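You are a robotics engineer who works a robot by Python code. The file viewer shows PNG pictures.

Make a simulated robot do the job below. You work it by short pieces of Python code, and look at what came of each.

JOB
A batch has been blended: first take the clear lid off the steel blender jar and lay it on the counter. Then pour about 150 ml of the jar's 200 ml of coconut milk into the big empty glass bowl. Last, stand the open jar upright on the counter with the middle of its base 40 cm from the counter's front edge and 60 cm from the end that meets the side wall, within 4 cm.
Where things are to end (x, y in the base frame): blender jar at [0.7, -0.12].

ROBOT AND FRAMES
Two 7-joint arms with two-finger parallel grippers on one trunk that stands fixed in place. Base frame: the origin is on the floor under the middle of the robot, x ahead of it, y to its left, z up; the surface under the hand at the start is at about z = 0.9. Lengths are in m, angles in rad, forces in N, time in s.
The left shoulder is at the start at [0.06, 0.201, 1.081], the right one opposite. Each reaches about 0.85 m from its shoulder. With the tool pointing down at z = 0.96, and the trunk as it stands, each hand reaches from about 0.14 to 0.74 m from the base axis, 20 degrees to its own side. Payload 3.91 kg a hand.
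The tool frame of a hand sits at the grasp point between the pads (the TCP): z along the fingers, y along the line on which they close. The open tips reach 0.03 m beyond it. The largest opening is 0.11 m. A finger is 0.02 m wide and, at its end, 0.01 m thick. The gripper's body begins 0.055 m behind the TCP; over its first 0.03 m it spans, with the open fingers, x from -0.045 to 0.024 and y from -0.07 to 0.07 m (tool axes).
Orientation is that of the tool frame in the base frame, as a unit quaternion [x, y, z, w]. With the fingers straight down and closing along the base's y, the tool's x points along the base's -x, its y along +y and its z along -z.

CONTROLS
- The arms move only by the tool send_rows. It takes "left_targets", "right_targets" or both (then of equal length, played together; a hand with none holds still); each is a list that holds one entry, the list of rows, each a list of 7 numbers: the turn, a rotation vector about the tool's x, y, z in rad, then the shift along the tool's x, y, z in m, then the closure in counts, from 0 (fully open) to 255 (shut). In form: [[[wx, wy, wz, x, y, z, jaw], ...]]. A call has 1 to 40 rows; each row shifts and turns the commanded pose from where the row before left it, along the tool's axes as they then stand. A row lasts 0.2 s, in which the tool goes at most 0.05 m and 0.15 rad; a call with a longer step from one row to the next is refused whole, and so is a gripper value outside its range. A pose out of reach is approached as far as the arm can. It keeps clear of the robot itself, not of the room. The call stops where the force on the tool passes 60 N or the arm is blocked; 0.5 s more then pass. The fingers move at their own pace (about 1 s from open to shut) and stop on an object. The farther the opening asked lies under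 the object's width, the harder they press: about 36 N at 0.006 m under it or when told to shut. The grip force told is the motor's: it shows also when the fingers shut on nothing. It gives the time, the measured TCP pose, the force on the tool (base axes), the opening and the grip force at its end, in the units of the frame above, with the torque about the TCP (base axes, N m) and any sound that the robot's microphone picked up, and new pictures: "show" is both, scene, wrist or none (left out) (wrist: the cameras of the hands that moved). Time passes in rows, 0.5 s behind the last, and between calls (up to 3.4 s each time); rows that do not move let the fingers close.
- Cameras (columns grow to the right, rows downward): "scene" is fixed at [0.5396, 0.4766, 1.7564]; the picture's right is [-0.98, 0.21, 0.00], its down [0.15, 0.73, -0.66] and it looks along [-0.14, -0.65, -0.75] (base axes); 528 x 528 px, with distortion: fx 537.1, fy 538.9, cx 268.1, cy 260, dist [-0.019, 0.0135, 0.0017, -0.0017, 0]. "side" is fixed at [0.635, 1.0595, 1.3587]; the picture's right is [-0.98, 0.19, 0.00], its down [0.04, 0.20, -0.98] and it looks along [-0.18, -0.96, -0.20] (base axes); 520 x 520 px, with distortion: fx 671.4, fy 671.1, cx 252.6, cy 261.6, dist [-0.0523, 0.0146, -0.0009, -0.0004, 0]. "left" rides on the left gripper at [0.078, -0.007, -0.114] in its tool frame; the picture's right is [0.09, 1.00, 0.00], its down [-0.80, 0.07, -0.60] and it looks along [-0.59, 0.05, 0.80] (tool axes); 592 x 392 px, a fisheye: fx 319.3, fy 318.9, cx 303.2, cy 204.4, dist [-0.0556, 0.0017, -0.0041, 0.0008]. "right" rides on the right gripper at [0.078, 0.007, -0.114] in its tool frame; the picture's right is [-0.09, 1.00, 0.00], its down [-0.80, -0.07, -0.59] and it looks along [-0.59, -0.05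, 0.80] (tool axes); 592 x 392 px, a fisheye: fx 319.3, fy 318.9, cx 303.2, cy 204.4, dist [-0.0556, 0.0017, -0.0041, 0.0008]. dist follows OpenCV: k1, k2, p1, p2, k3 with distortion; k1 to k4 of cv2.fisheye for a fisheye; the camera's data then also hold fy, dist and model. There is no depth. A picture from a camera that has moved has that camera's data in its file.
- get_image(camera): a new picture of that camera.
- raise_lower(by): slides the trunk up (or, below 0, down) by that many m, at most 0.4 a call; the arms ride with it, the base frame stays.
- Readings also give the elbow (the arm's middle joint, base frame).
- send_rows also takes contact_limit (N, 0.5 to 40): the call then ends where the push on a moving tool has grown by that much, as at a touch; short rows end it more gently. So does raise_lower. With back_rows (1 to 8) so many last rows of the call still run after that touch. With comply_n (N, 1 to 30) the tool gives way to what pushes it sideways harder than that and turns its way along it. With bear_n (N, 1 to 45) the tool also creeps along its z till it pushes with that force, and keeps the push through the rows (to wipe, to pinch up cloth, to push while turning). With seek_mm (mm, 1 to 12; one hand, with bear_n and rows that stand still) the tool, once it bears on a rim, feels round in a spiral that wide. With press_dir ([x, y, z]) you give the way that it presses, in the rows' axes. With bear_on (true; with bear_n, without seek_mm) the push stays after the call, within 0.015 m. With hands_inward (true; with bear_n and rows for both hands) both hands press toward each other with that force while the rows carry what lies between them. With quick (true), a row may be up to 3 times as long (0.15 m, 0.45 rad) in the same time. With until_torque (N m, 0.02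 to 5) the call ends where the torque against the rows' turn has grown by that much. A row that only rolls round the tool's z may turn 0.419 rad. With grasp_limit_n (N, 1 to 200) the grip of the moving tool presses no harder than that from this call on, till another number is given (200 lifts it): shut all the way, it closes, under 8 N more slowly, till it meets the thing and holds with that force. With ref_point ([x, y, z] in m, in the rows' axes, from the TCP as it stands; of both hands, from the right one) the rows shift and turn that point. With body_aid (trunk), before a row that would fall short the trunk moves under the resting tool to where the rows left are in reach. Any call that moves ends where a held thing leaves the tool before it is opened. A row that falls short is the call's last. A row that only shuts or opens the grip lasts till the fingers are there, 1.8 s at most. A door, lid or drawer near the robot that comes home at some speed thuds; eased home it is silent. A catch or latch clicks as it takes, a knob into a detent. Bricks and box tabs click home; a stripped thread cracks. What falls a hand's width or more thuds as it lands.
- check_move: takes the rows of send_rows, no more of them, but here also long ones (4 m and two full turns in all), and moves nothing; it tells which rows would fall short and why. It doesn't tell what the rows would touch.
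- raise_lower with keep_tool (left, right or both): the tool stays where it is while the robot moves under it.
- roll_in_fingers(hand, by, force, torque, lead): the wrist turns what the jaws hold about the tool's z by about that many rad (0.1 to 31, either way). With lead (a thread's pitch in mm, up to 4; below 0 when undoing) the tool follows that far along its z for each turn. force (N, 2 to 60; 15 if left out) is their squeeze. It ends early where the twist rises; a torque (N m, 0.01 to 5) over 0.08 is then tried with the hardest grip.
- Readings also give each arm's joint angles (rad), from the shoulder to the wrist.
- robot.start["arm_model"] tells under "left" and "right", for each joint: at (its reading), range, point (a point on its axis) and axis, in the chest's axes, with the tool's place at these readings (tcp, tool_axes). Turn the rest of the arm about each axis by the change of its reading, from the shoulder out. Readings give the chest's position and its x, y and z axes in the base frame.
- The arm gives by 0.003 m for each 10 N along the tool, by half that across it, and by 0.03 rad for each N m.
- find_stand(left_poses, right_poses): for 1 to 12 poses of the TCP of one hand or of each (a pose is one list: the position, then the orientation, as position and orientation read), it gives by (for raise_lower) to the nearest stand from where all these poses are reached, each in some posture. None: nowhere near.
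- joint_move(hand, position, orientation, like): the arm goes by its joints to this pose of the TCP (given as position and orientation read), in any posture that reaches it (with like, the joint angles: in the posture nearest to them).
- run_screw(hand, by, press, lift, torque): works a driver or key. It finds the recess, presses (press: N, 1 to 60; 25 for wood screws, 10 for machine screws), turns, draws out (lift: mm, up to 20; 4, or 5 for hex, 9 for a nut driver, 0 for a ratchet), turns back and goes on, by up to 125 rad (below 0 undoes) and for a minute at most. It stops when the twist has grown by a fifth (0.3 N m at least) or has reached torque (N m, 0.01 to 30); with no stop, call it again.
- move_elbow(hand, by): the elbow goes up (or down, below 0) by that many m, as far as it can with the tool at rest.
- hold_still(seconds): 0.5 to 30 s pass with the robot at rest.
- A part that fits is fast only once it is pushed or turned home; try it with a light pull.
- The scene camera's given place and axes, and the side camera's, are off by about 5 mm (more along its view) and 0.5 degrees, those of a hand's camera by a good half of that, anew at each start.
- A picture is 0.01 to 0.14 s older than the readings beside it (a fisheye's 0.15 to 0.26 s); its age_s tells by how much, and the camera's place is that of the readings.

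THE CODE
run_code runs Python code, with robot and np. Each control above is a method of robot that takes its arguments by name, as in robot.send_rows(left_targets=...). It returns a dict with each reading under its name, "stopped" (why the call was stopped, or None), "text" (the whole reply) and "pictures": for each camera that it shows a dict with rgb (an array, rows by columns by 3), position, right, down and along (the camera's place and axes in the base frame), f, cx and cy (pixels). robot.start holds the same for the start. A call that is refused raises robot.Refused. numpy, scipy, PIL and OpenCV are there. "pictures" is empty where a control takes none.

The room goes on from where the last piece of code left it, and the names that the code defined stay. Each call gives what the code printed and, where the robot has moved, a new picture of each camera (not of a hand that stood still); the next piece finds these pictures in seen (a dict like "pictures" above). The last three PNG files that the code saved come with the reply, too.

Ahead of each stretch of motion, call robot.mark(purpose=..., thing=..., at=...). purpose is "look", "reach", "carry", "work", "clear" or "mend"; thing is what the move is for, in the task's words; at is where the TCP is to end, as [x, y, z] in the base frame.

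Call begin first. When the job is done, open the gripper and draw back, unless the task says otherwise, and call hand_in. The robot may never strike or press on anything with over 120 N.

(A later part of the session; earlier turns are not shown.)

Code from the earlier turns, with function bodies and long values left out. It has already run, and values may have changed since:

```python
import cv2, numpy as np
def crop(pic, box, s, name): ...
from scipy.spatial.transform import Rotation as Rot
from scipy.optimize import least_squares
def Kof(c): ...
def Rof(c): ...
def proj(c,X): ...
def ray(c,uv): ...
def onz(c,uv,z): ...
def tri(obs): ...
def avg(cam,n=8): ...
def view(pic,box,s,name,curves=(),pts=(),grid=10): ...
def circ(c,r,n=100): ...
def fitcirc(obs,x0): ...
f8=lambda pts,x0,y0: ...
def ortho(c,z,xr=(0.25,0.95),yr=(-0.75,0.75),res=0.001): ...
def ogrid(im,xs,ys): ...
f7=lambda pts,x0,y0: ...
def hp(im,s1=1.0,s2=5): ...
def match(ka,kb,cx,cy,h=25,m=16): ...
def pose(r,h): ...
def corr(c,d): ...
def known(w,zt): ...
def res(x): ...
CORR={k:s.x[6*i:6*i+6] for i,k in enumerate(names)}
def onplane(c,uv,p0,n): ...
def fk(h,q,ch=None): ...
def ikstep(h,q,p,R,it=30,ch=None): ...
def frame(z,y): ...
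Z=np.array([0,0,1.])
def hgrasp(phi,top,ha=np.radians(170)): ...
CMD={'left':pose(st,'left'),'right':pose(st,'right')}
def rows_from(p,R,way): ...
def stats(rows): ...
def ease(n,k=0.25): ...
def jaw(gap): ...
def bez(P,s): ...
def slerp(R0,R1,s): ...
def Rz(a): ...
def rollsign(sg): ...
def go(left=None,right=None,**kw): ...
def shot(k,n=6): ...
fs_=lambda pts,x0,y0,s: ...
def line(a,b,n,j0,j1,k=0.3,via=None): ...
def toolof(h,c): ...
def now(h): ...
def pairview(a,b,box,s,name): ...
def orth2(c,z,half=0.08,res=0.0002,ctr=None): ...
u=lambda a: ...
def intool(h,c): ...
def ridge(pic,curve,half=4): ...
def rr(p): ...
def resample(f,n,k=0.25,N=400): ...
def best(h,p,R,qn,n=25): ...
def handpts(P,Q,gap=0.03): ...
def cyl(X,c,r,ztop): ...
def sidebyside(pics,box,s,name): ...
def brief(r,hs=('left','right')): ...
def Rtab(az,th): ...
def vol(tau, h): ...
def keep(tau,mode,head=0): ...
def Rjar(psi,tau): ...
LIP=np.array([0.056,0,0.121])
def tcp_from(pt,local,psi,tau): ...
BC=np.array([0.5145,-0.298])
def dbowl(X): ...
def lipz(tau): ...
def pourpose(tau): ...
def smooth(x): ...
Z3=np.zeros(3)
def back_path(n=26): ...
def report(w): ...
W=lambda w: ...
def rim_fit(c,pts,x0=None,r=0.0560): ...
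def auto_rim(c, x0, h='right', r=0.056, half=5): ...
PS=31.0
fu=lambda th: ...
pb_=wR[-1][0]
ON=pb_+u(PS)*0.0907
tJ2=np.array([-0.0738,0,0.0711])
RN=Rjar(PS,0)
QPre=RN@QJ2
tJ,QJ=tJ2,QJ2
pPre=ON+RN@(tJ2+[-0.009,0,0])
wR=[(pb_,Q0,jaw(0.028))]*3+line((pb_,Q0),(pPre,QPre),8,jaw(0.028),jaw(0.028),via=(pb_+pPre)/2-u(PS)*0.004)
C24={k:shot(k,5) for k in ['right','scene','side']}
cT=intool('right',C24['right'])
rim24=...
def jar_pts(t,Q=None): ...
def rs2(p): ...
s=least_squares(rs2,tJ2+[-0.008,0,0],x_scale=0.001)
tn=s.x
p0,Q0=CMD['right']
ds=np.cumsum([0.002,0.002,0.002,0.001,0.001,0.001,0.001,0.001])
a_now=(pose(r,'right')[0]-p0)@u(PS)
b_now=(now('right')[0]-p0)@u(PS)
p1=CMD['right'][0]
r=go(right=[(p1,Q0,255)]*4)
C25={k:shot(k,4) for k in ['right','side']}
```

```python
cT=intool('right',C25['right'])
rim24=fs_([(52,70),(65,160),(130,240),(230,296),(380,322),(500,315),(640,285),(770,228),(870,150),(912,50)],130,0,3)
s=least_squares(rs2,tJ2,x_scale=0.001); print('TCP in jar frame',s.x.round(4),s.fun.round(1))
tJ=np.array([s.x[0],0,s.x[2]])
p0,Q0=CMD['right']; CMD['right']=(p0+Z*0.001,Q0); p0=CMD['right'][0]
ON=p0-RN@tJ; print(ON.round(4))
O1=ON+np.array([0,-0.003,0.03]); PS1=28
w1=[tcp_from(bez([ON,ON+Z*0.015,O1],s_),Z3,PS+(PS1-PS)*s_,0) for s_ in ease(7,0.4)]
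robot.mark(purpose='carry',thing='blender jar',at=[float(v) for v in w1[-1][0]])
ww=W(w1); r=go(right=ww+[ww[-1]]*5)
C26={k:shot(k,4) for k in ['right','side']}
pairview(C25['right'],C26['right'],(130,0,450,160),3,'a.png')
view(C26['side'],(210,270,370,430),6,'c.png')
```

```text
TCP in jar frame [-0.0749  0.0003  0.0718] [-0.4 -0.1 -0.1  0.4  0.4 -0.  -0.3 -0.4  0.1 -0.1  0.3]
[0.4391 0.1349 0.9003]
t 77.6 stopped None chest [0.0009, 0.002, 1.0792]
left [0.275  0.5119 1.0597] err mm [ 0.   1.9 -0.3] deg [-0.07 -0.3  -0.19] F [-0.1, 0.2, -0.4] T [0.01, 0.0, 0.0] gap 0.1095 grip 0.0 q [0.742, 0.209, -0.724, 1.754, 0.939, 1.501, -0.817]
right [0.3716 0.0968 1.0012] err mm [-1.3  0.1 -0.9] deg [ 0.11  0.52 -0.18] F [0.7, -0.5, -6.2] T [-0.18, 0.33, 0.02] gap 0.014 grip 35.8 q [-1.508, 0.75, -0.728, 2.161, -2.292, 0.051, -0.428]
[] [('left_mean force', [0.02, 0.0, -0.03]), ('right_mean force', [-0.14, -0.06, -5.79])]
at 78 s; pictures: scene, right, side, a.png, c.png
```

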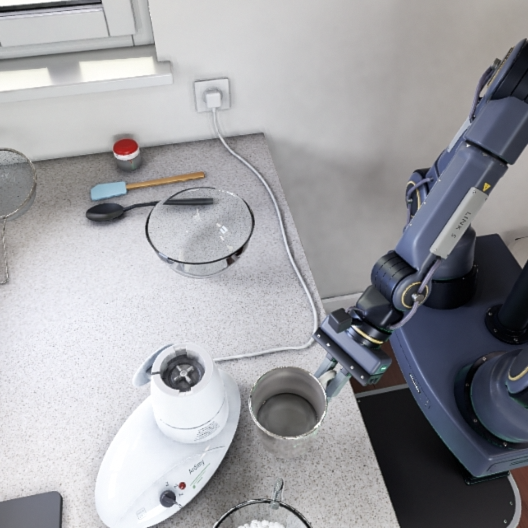

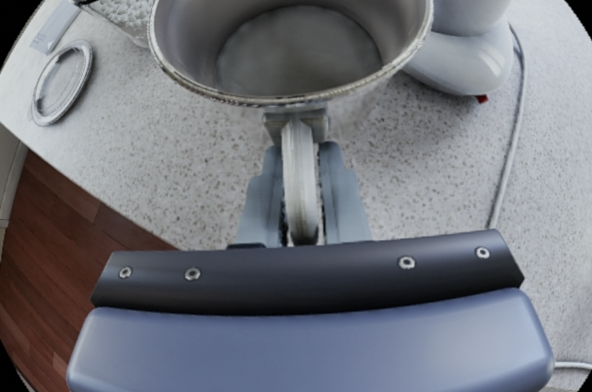

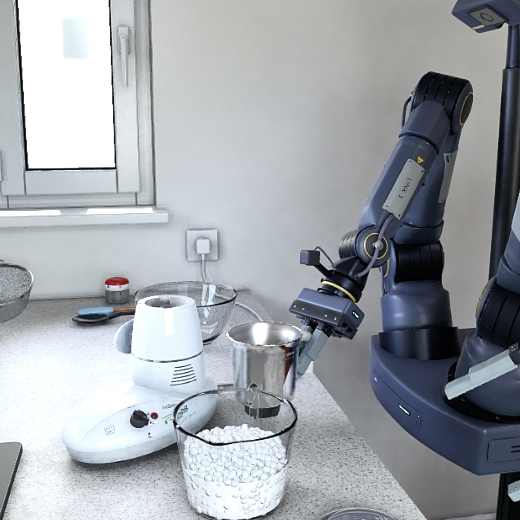

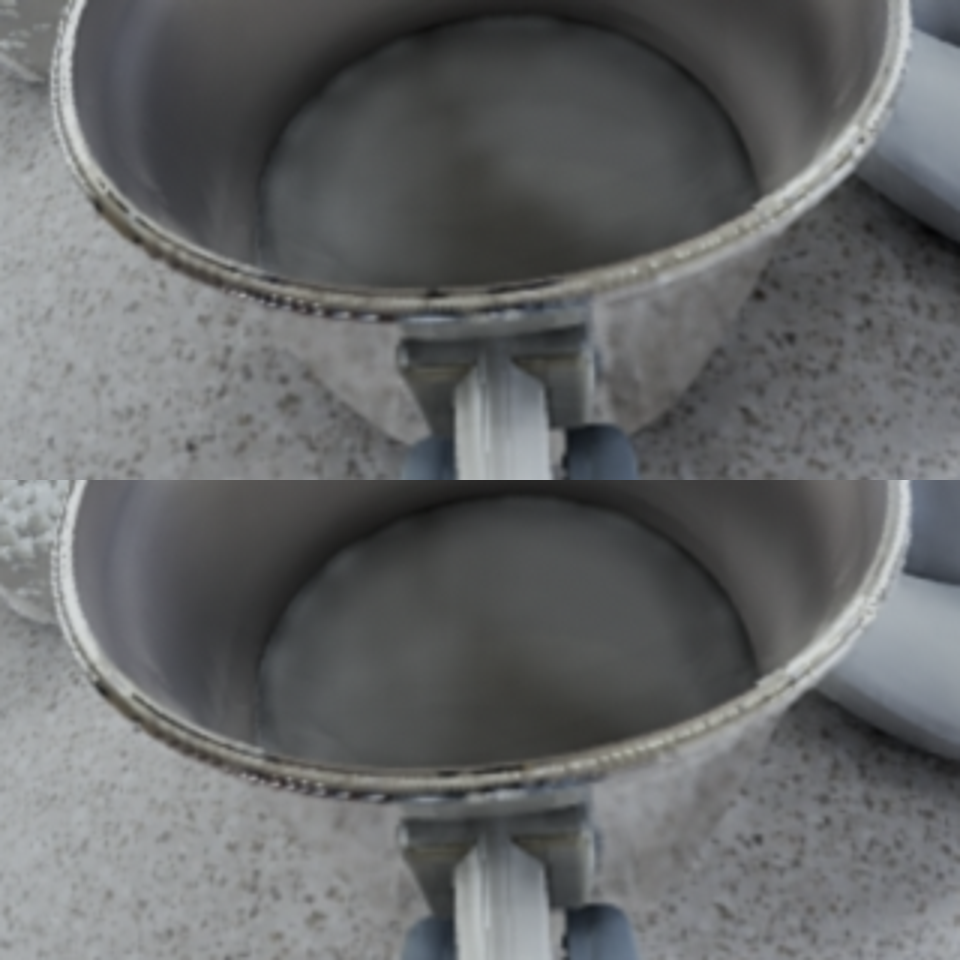

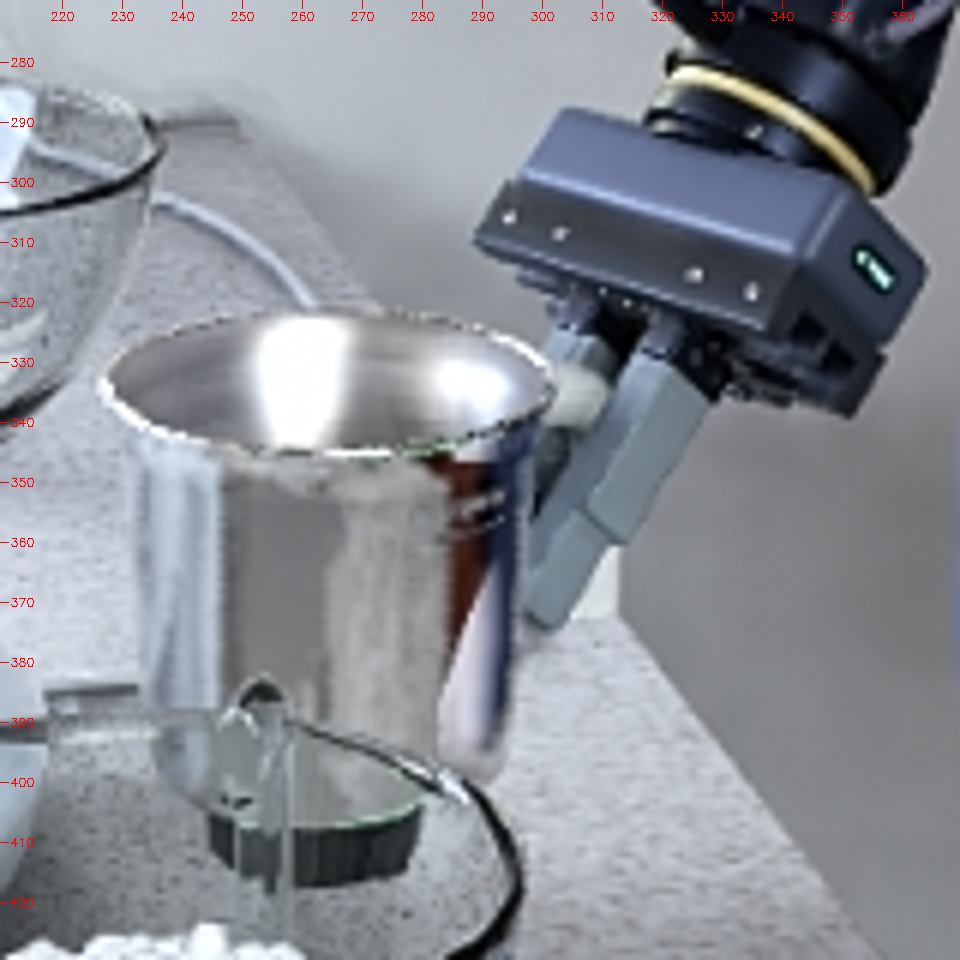

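```python
PSI=-62; LXY=np.r_[BC,0]+u(PSI)*0.008; TA0=44; Oe=pourpose(TA0)[2]
ctrl=[O1,[0.425,0.11,0.975],[0.425,0.02,1.0],[0.44,-0.08,1.05],Oe]; f=lambda s:bez(ctrl,s); n=30; w2=[]
for e_,s_ in zip(ease(n,0.3),resample(f,n,0.3)):
    w2.append(tcp_from(f(s_),Z3,PS1+(PSI-PS1)*min(1,e_/0.95),TA0*smooth((e_-0.15)/0.95)/smooth(0.85/0.95)))
report(w2[1::2])
rr_=rows_from(*CMD['right'],W(w2)); print(stats(rr_))
print(robot.check_move(right_targets=[rows_from(*CMD['right'],W(w2+[pourpose(t) for t in (50,56,62,68,74,77)]))])['text'])
```

```text
[0.437 0.128 0.937] tilt  0.0 jar: tower 0.032 bowl 0.274 | hand: tower 0.105 bowl 0.241 wrist [0.24 0.03 1.16]
[0.434 0.119 0.947] tilt  0.0 jar: tower 0.033 bowl 0.268 | hand: tower 0.111 bowl 0.246 wrist [0.24 0.04 1.17]
[0.432 0.104 0.96 ] tilt  0.0 jar: tower 0.033 bowl 0.255 | hand: tower 0.120 bowl 0.250 wrist [0.23 0.04 1.18]
[0.43  0.082 0.973] tilt  0.2 jar: tower 0.033 bowl 0.235 | hand: tower 0.131 bowl 0.249 wrist [0.22 0.04 1.2 ]
[0.43  0.054 0.987] tilt  2.2 jar: tower 0.033 bowl 0.208 | hand: tower 0.136 bowl 0.248 wrist [0.22 0.05 1.22]
[0.431 0.024 1.   ] tilt  6.0 jar: tower 0.037 bowl 0.180 | hand: tower 0.131 bowl 0.232 wrist [0.24 0.05 1.24]
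[ 0.433 -0.006  1.011] tilt 11.1 jar: tower 0.048 bowl 0.150 | hand: tower 0.127 bowl 0.212 wrist [0.27 0.04 1.27]
[ 0.436 -0.036  1.021] tilt 17.0 jar: tower 0.068 bowl 0.120 | hand: tower 0.127 bowl 0.190 wrist [0.31 0.02 1.3 ]
[ 0.44  -0.067  1.029] tilt 23.4 jar: tower 0.096 bowl 0.091 | hand: tower 0.126 bowl 0.169 wrist [ 0.35 -0.01  1.32]
[ 0.444 -0.098  1.037] tilt 29.7 jar: tower 0.125 bowl 0.063 | hand: tower 0.137 bowl 0.149 wrist [ 0.39 -0.05  1.34]
[ 0.449 -0.129  1.042] tilt 35.4 jar: tower 0.152 bowl 0.040 | hand: tower 0.144 bowl 0.132 wrist [ 0.42 -0.09  1.35]
[ 0.453 -0.154  1.044] tilt 39.4 jar: tower 0.173 bowl 0.028 | hand: tower 0.159 bowl 0.121 wrist [ 0.44 -0.13  1.35]
[ 0.456 -0.174  1.045] tilt 41.9 jar: tower 0.190 bowl 0.020 | hand: tower 0.174 bowl 0.115 wrist [ 0.45 -0.16  1.35]
[ 0.459 -0.188  1.045] tilt 43.4 jar: tower 0.201 bowl 0.017 | hand: tower 0.187 bowl 0.112 wrist [ 0.46 -0.18  1.35]
[ 0.46  -0.195  1.045] tilt 44.0 jar: tower 0.208 bowl 0.019 | hand: tower 0.193 bowl 0.111 wrist [ 0.46 -0.19  1.35]
(30, np.float64(0.093), np.float64(0.0197))
every row is in reach
at 78 s; pictures: scene, side
```

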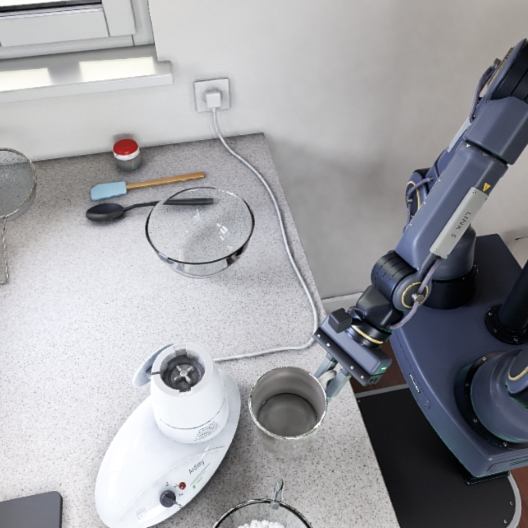

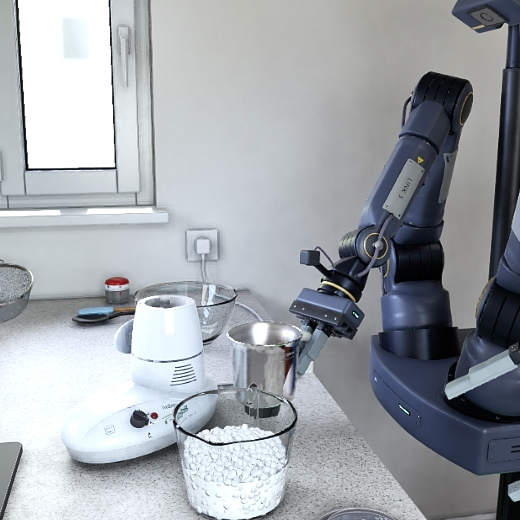

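```python
robot.mark(purpose='carry',thing='blender jar',at=[float(v) for v in w2[-1][0]])
r=go(right=W(w2))
rb=robot.hold_still(seconds=4.0); print(rb['right_mean force'],rb['right_ft_torque'],rb['left_mean force'],rb['right_elbow'])
C27={k:shot(k,5) for k in ['right','side','scene']}
def jarnow(sag=0):
    p_,Q_=now('right'); R=Q_@QJ.T@Rot.from_rotvec([0,np.radians(sag),0]).as_matrix(); piv=np.array([-0.0915,0,0.09])
    O=p_+Q_@QJ.T@(piv-tJ)-R@piv; return O,R
def overlay(O,R): return [O+circ([0,0,0.121],0.056)@R.T,O+circ([0,0,0],0.028)@R.T,O+circ([0,0,0.032],0.046)@R.T,circ([*BC,1.005],0.1056)]
O,R=jarnow(1); print('tilt',np.degrees(np.arccos(R[2,2])).round(2),'lip',(O+R@LIP).round(4))
view(C27['scene'],(130,140,310,300),6,'b.png',overlay(O,R))
view(C27['side'],(130,180,300,350),6,'c.png',overlay(O,R))
pairview(C26['right'],C27['right'],(130,0,450,160),3,'a.png')
```

```text
t 84.7 stopped None chest [0.0004, -0.0001, 1.0822]
left [0.2756 0.5117 1.0594] err mm [ 0.6  1.7 -0.6] deg [-0.07 -0.3  -0.19] F [0.6, 0.2, -0.1] T [0.02, 0.01, -0.01] gap 0.1095 grip 0.0 q [0.744, 0.211, -0.726, 1.752, 0.941, 1.503, -0.82]
right [ 0.4574 -0.191   1.1465] err mm [-0.6  0.7 -2.4] deg [ 0.1   0.28 -0.36] F [-0.4, 0.3, -5.6] T [0.15, 0.11, 0.04] gap 0.014 grip 35.7 q [-0.691, 0.367, -0.611, 1.471, -0.122, 1.415, -1.923]
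[] []
[-0.01, 0.13, -5.67] [0.21, 0.1, -0.01] [0.1, -0.1, 0.01] [0.1535, -0.2353, 1.4055]
tilt 45.28 lip [ 0.516  -0.3026  1.0893]
at 89 s; pictures: scene, right, side, b.png, c.png, a.png
```

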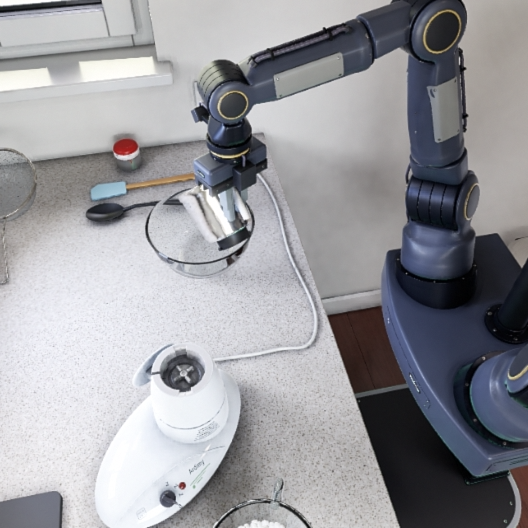

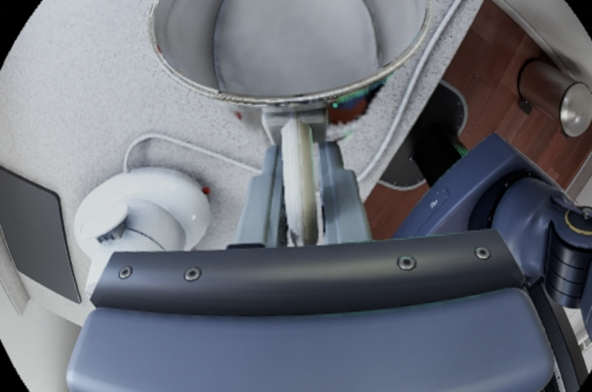

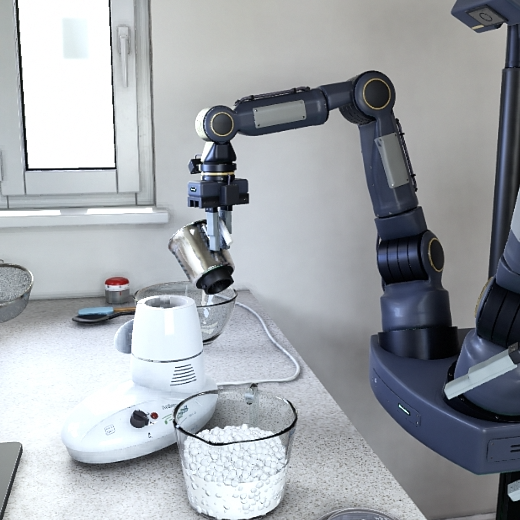

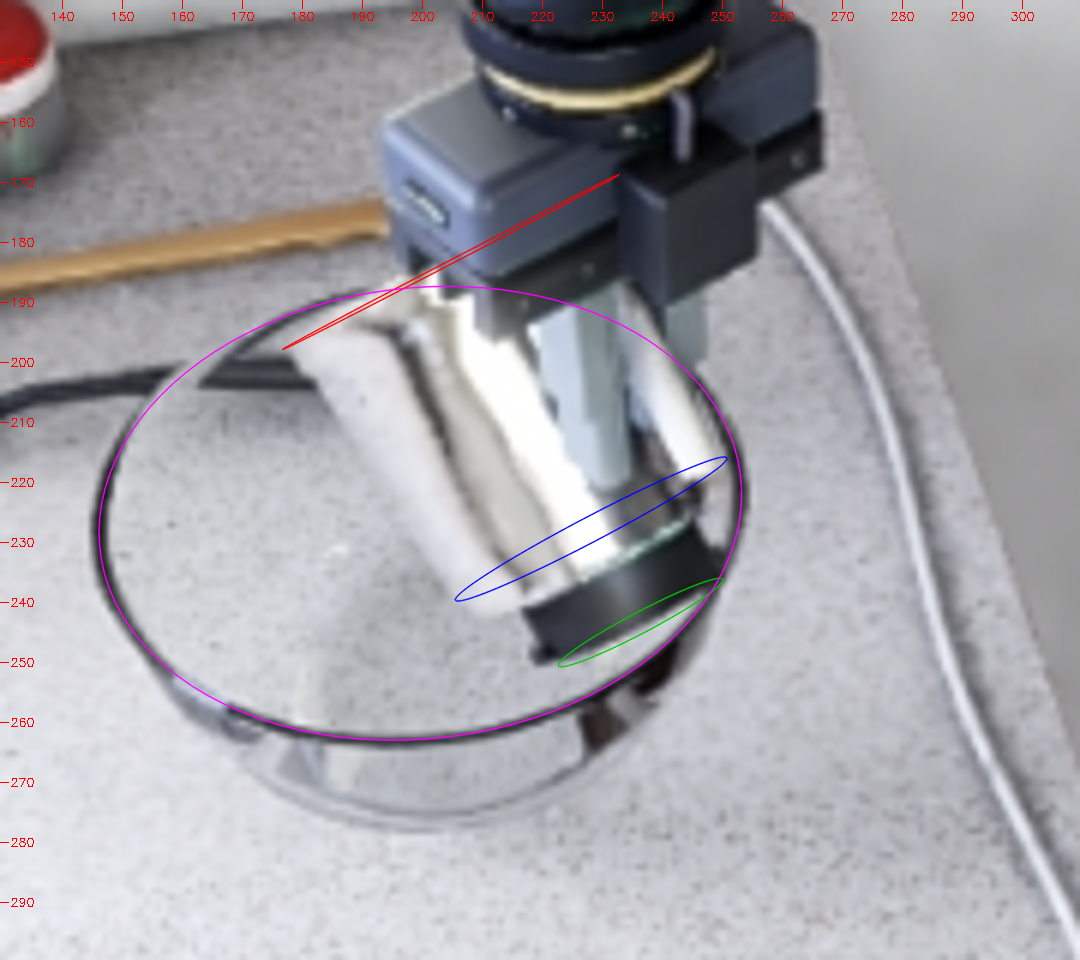

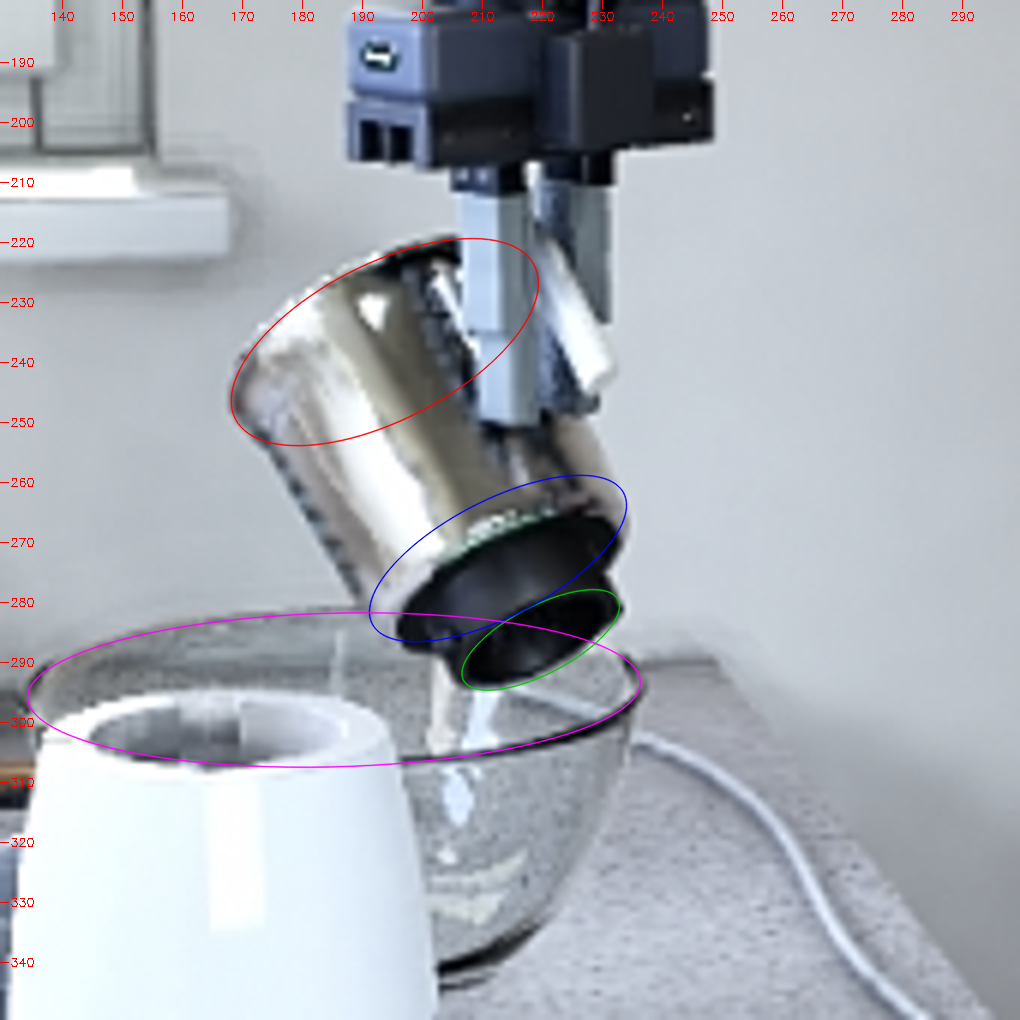

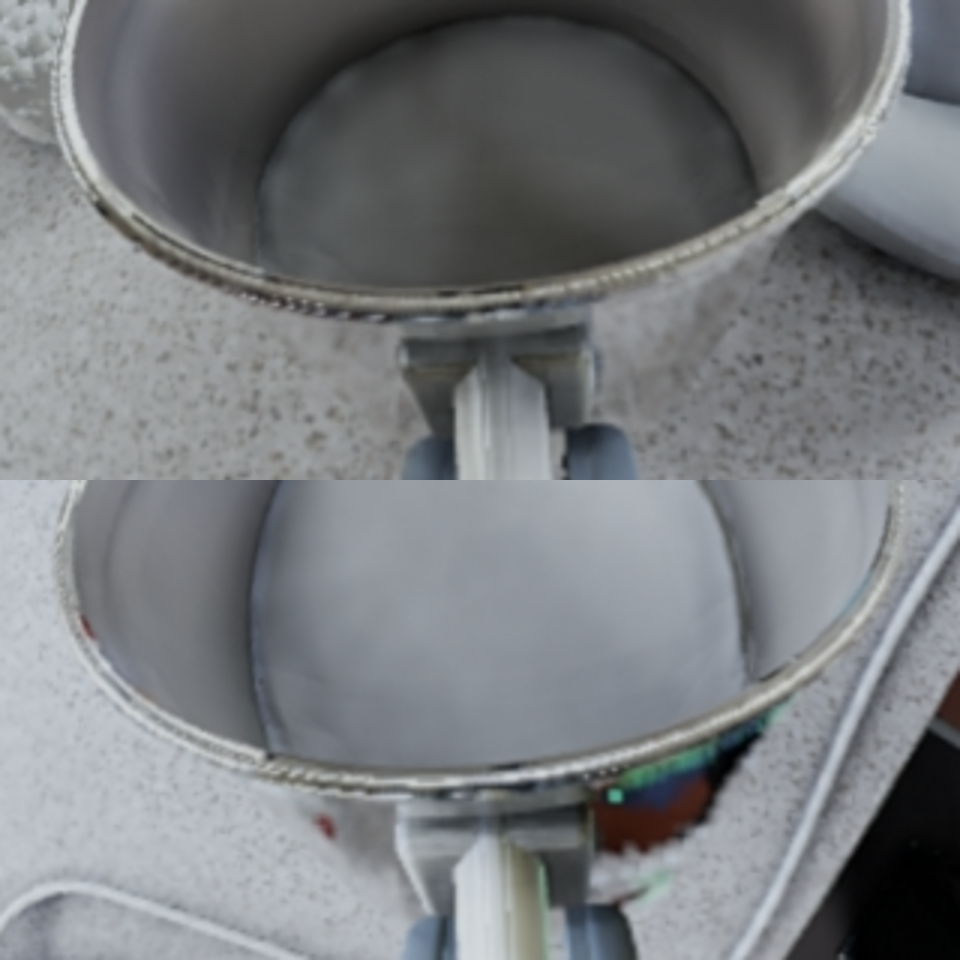

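```python
rb2=robot.hold_still(seconds=8.0); print(rb2['right_mean force'],rb2['left_mean force'])
W0=-(rb['right_mean force'][2]*4+rb2['right_mean force'][2]*8)/12; print('W0',W0)
taus=list(np.cumsum([0.8,1.4,1.6,1.6,1.3])+44)+list(np.arange(51.6,64.5,0.9))+[64.9,65.4,65.7]
w3=[pourpose(t) for t in taus]; print(stats(rows_from(*CMD['right'],W(w3))))
robot.mark(purpose='work',thing='coconut milk into the glass bowl',at=[float(v) for v in w3[-1][0]])
r=go(right=W(w3),show='both')
m=r['pictures']
view(corr(m['scene'],CORR['scene']),(130,140,310,300),6,'b.png')
view(corr(m['side'],CORR['side']),(130,180,300,350),6,'c.png')
r2=robot.hold_still(seconds=2.0); print(r2['right_mean force'],r2['right_ft_torque'])
```

```text
[0.01, -0.03, -5.77] [0.04, 0.02, 0.08]
W0 5.736666666666667
(23, np.float64(0.028), np.float64(0.002))
t 101.9 stopped None chest [0.0004, -0.0004, 1.0797]
left [0.2755 0.5117 1.0594] err mm [ 0.5  1.7 -0.6] deg [-0.07 -0.3  -0.19] F [0.1, -0.1, 0.2] T [-0.02, -0.01, 0.01] gap 0.1095 grip 0.1 q [0.744, 0.209, -0.726, 1.752, 0.939, 1.504, -0.817]
right [ 0.4712 -0.2183  1.1494] err mm [-0.7 -0.4 -1.3] deg [ 0.04  0.19 -0.16] F [-0.1, 0.1, -4.8] T [0.07, 0.01, -0.01] gap 0.0139 grip 36.0 q [-0.398, 0.468, -0.593, 1.269, 0.23, 1.66, -2.194]
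[] []
Traceback (most recent call last):
  File "code63", line 10, in <module>
    view(corr(m['side'],CORR['side']),(130,180,300,350),6,'c.png')
              ~^^^^^^^^
KeyError: 'side'
at 103 s; pictures: scene, right, side, b.png
```

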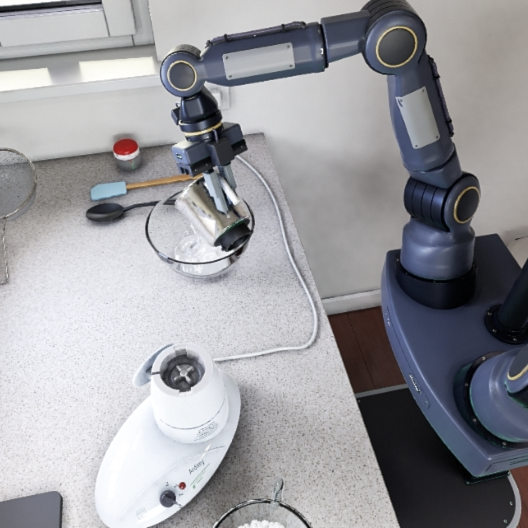

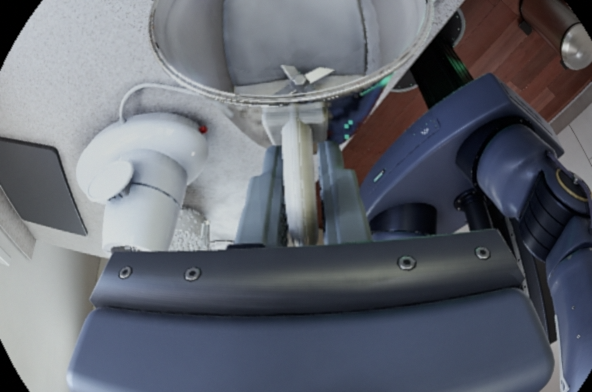

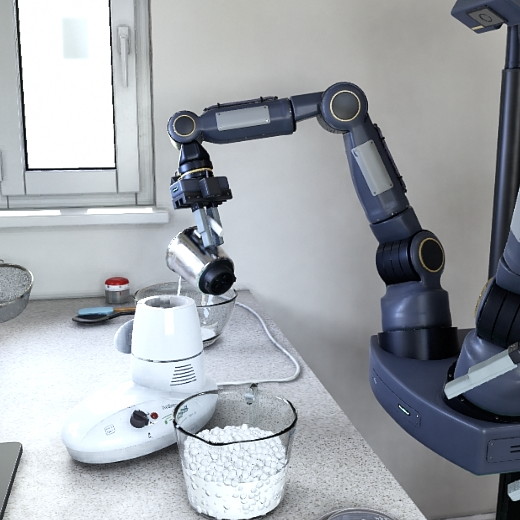

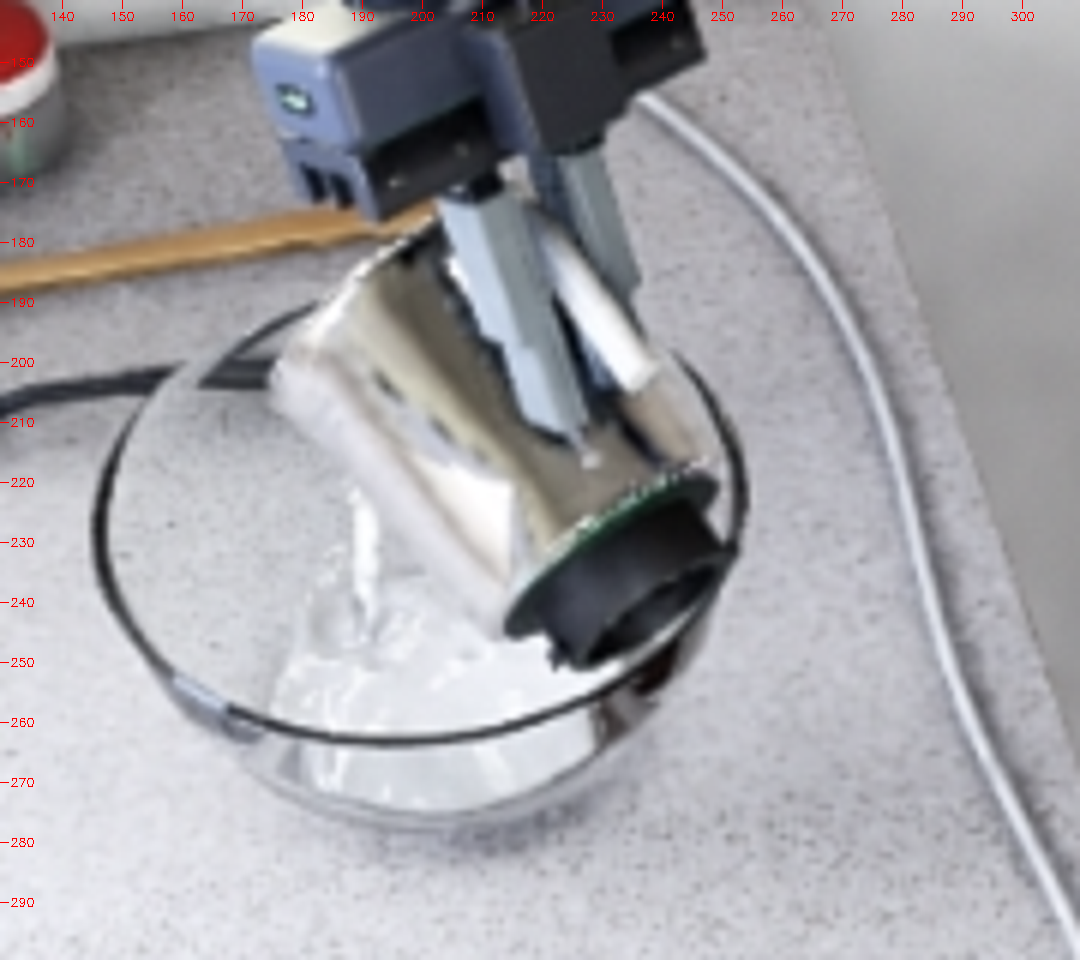

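```python
for T_ in (2.0,4.0):
    r2=robot.hold_still(seconds=T_); print(r2['time'],r2['right_mean force'],r2['right_ft_torque'],'poured',round((W0+r2['right_mean force'][2])/9.81*1000))
C28={k:shot(k,2) for k in ['right','side','scene']}
O,R=jarnow(1.5); print('tilt',np.degrees(np.arccos(R[2,2])).round(2),'lip',(O+R@LIP).round(4))
view(C28['scene'],(130,140,310,300),6,'b.png',overlay(O,R))
view(C28['side'],(130,180,300,350),6,'c.png')
view(C28['right'],(130,0,450,160),4,'a.png')
```

```text
109.1 [-0.15, -0.24, -4.69] [0.05, 0.02, 0.01] poured 107
113.1 [0.14, -0.05, -4.65] [0.04, 0.05, 0.02] poured 111
tilt 67.45 lip [ 0.5149 -0.3029  1.0474]
at 113 s; pictures: scene, side, b.png, c.png, a.png
```

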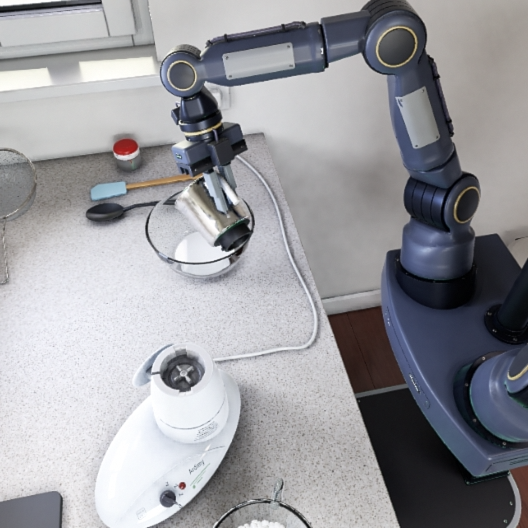

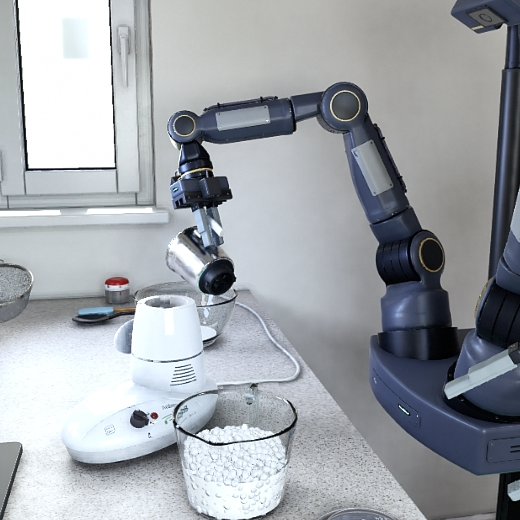

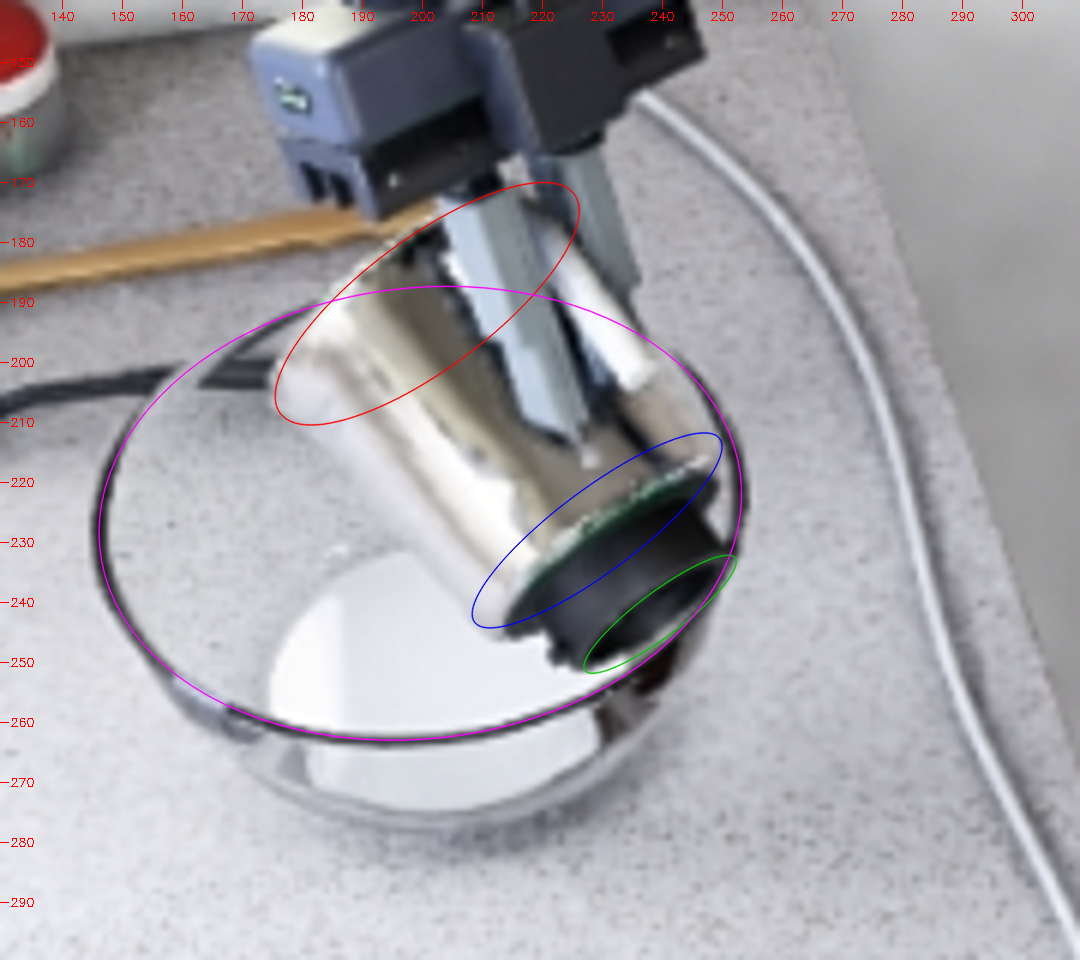

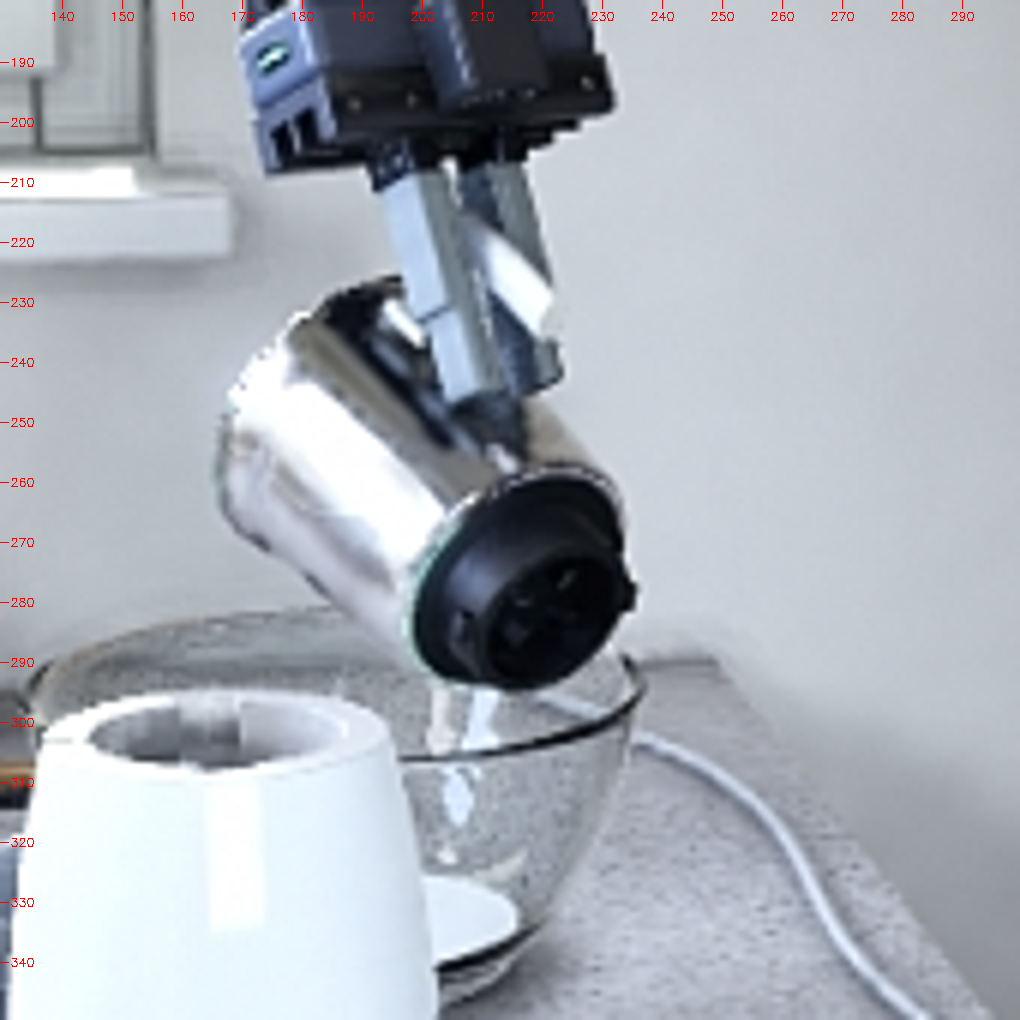

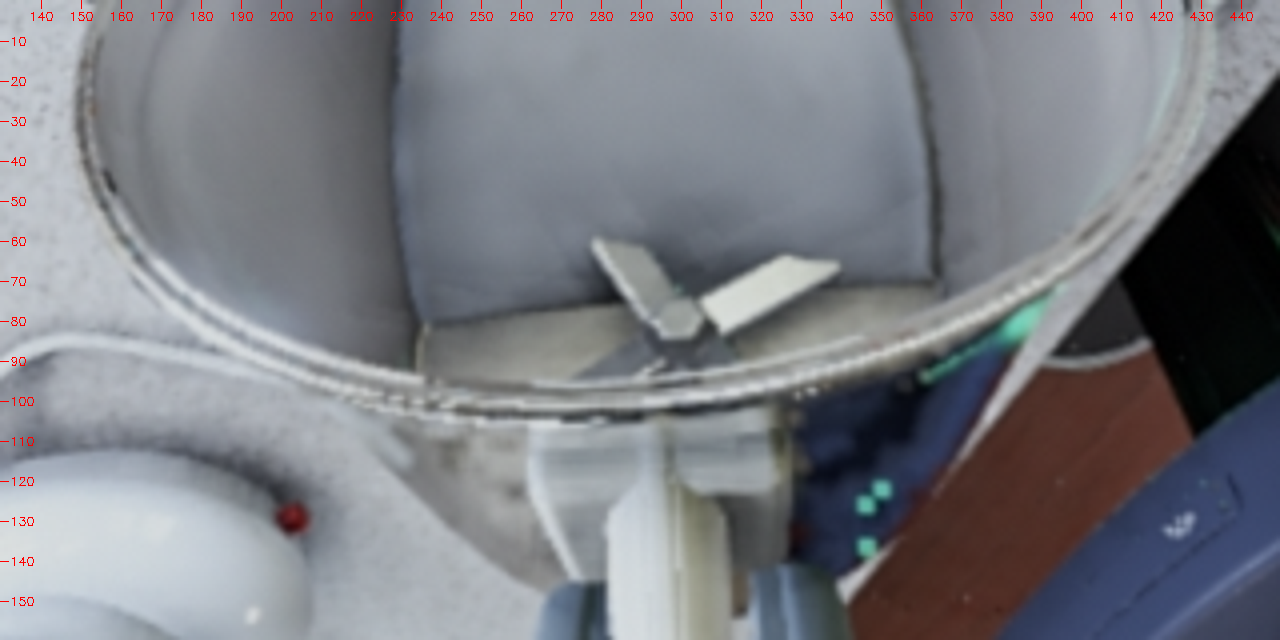

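```python
cT=intool('right',C28['right'])
def jarfit(rimpts,hub=None,cT=cT):
    # sag about the jar's y axis and shift in the jar's x, z, with priors
    def T_(p):
        R=QJ.T@Rot.from_rotvec([p[4],p[0],0]).as_matrix(); piv=np.array([-0.0915,0,0.09])
        return QJ.T@(piv-tJ+[p[1],p[3],p[2]])-R@piv,R
    def rs_(p):
        O,R=T_(p); X=onplane(cT,rimpts,O+R@[0,0,0.1203],R[:,2]); Y=(X-O)@R
        return np.r_[(np.linalg.norm(Y[:,:2],axis=1)-0.0563)/0.0003,p[1:4]/0.0006,p[4]/0.01]
    s=least_squares(rs_,np.zeros(5),x_scale=0.001); return s.x,T_(s.x),s.fun
rim28=fs_([(90,10),(76,120),(100,215),(170,300),(290,378),(420,415),(540,424),(680,415),(820,385),(960,325),(1080,248),(1170,165),(1216,60)],130,0,4)
x28,(Ot,Rt_),e=jarfit(rim28); print(np.degrees(x28[0]).round(2),x28[1:].round(4),e.round(1))
print('ref',np.degrees(jarfit(rim24)[0][0]).round(2))
p_,Q_=now('right'); Rw=Q_@Rt_; tau=np.degrees(np.arccos(Rw[2,2])); print('tilt',tau.round(2),'roll',np.degrees(Rw[2,1]).round(2))
cJ=dict(cT); cJ['position']=(cT['position']-Ot)@Rt_; cJ['right'],cJ['down'],cJ['along']=Rof(cT)@Rt_
ends=fs_([(422,324),(937,283)],130,0,4); mid=fs_([(600,305),(800,288)],130,0,4)
for zb in (0.021,0.023,0.025,0.027):
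    E=onz(cJ,ends,zb); print(zb,E.round(4)[:,:2].tolist(),np.linalg.norm(E[:,:2],axis=1).round(4),onz(cJ,mid,zb)[:,0].round(4))
sides=fs_([(400,5),(392,120),(398,220),(415,315),(888,5),(920,90),(936,180),(940,270)],130,0,4)
def wallhit(uv):
    d=ray(cJ,[uv])[0]; ts=np.linspace(0.1,0.3,4000); P=cJ['position']+ts[:,None]*d
    g=np.linalg.norm(P[:,:2],axis=1)-np.interp(P[:,2]+0.9,[0.92,0.931,0.94,0.965,0.987,1.006],[0.0435,0.0448,0.0457,0.0472,0.0485,0.0497]); k=np.where((g[:-1]<0)&(g[1:]>=0))[0][-1]; return P[k]
t=np.radians(tau); hs=[]
for uv in sides:
    P=wallhit(uv); hs.append((P[2]+0.9)*np.cos(t)-P[0]*np.sin(t)); print(P.round(4),round(vol(tau,hs[-1])))
for zb in (0.023,0.025):
    f0=onz(cJ,mid,zb)[:,0].mean(); print('by bottom edge',zb,round(vol(tau,(zb+0.9)*np.cos(t)-f0*np.sin(t))))
print('model',[round(keep(tau,m_,h)) for m_,h in (('rim',0),('crest',0),('crest',0.002))])
poolS=fs_([(270,680),(285,632),(330,585),(400,553),(275,720)],130,140,6); poolD=fs_([(517,915),(490,890),(440,877),(490,942),(440,955)],130,180,6)
for z in (0.912,0.915,0.918,0.921):
    print(z,(np.linalg.norm(onz(C28['scene'],poolS,z)[:,:2]-BC,axis=1)*1000).round(1),(np.linalg.norm(onz(C28['side'],poolD,z)[:,:2]-BC,axis=1)*1000).round(1))
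```

```text
-0.08 [ 0.0011 -0.0007 -0.0006 -0.0147] [ 1.3 -1.5 -1.7 -2.3  0.4  1.8  1.7  1.5  0.7 -1.9 -2.9 -0.5  1.   1.8
 -1.1 -1.  -1.5]
ref 0.31
tilt 65.87 roll -0.59
0.021 [[0.012, 0.0448], [0.0113, -0.041]] [0.0464 0.0425] [0.0112 0.0114]
0.023 [[0.0108, 0.0443], [0.0101, -0.0406]] [0.0456 0.0419] [0.01   0.0102]
0.025 [[0.0096, 0.0437], [0.009, -0.0403]] [0.0448 0.0413] [0.0089 0.009 ]
0.027 [[0.0084, 0.0431], [0.0078, -0.0399]] [0.044  0.0407] [0.0077 0.0079]
[0.0337 0.0342 0.0789] 91
[0.0256 0.0394 0.0617] 93
[0.0178 0.0425 0.0454] 97
[0.009  0.0437 0.0294] 108
[ 0.0339 -0.033   0.0679] 62
[ 0.0274 -0.0376  0.0545] 64
[ 0.0208 -0.0405  0.0386] 61
[ 0.0132 -0.0417  0.0221] 62
by bottom edge 0.023 82
by bottom edge 0.025 95
model [79, 81, 95]
0.912 [62.6 65.2 67.4 69.  60.7] [66.6 75.8 79.4 52.6 39.8]
0.915 [61.8 63.5 64.9 66.  60.8] [63.8 69.2 70.9 54.4 44.9]
0.918 [61.2 61.9 62.4 63.1 61. ] [62.2 63.4 62.7 57.6 51.2]
0.921 [60.6 60.4 60.  60.2 61.3] [62.  58.6 55.  61.9 58.1]
at 113 s; pictures: none, as the robot has not moved
```

```python
taus=65.7+np.cumsum([0.6,1.1,1.2,1.2,0.9,0.4])
w4=[pourpose(t) for t in taus]
robot.mark(purpose='work',thing='coconut milk into the glass bowl',at=[float(v) for v in w4[-1][0]])
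r=go(right=W(w4))
for T_ in (4.0,10.0):
    r2=robot.hold_still(seconds=T_); print(r2['time'],r2['right_mean force'],r2['right_ft_torque'],'poured',round((W0+r2['right_mean force'][2])/9.81*1000))
C29={k:shot(k,4) for k in ['right','side','scene']}
view(C29['scene'],(130,140,310,300),6,'b.png')
view(C29['side'],(130,180,300,350),6,'c.png')
view(C29['right'],(130,0,450,160),4,'a.png')
```

```text
t 114.7 stopped None chest [0.0005, -0.0004, 1.0797]
left [0.2756 0.5116 1.0595] err mm [ 0.6  1.6 -0.5] deg [-0.07 -0.3  -0.19] F [-0.7, -1.0, -0.2] T [0.04, -0.06, 0.01] gap 0.1095 grip 0.0 q [0.744, 0.209, -0.726, 1.752, 0.939, 1.504, -0.817]
right [ 0.4765 -0.2271  1.1473] err mm [ 0.  -0.6 -2.1] deg [ 0.14  0.47 -0.04] F [-0.4, 0.5, -5.1] T [0.05, 0.02, 0.0] gap 0.0139 grip 35.9 q [-0.305, 0.511, -0.574, 1.206, 0.307, 1.742, -2.243]
[] []
119.1 [0.04, -0.08, -4.18] [0.04, 0.01, -0.01] poured 159
129.1 [0.12, -0.08, -4.28] [0.03, 0.02, -0.02] poured 148
at 129 s; pictures: scene, right, side, b.png, c.png, a.png
```

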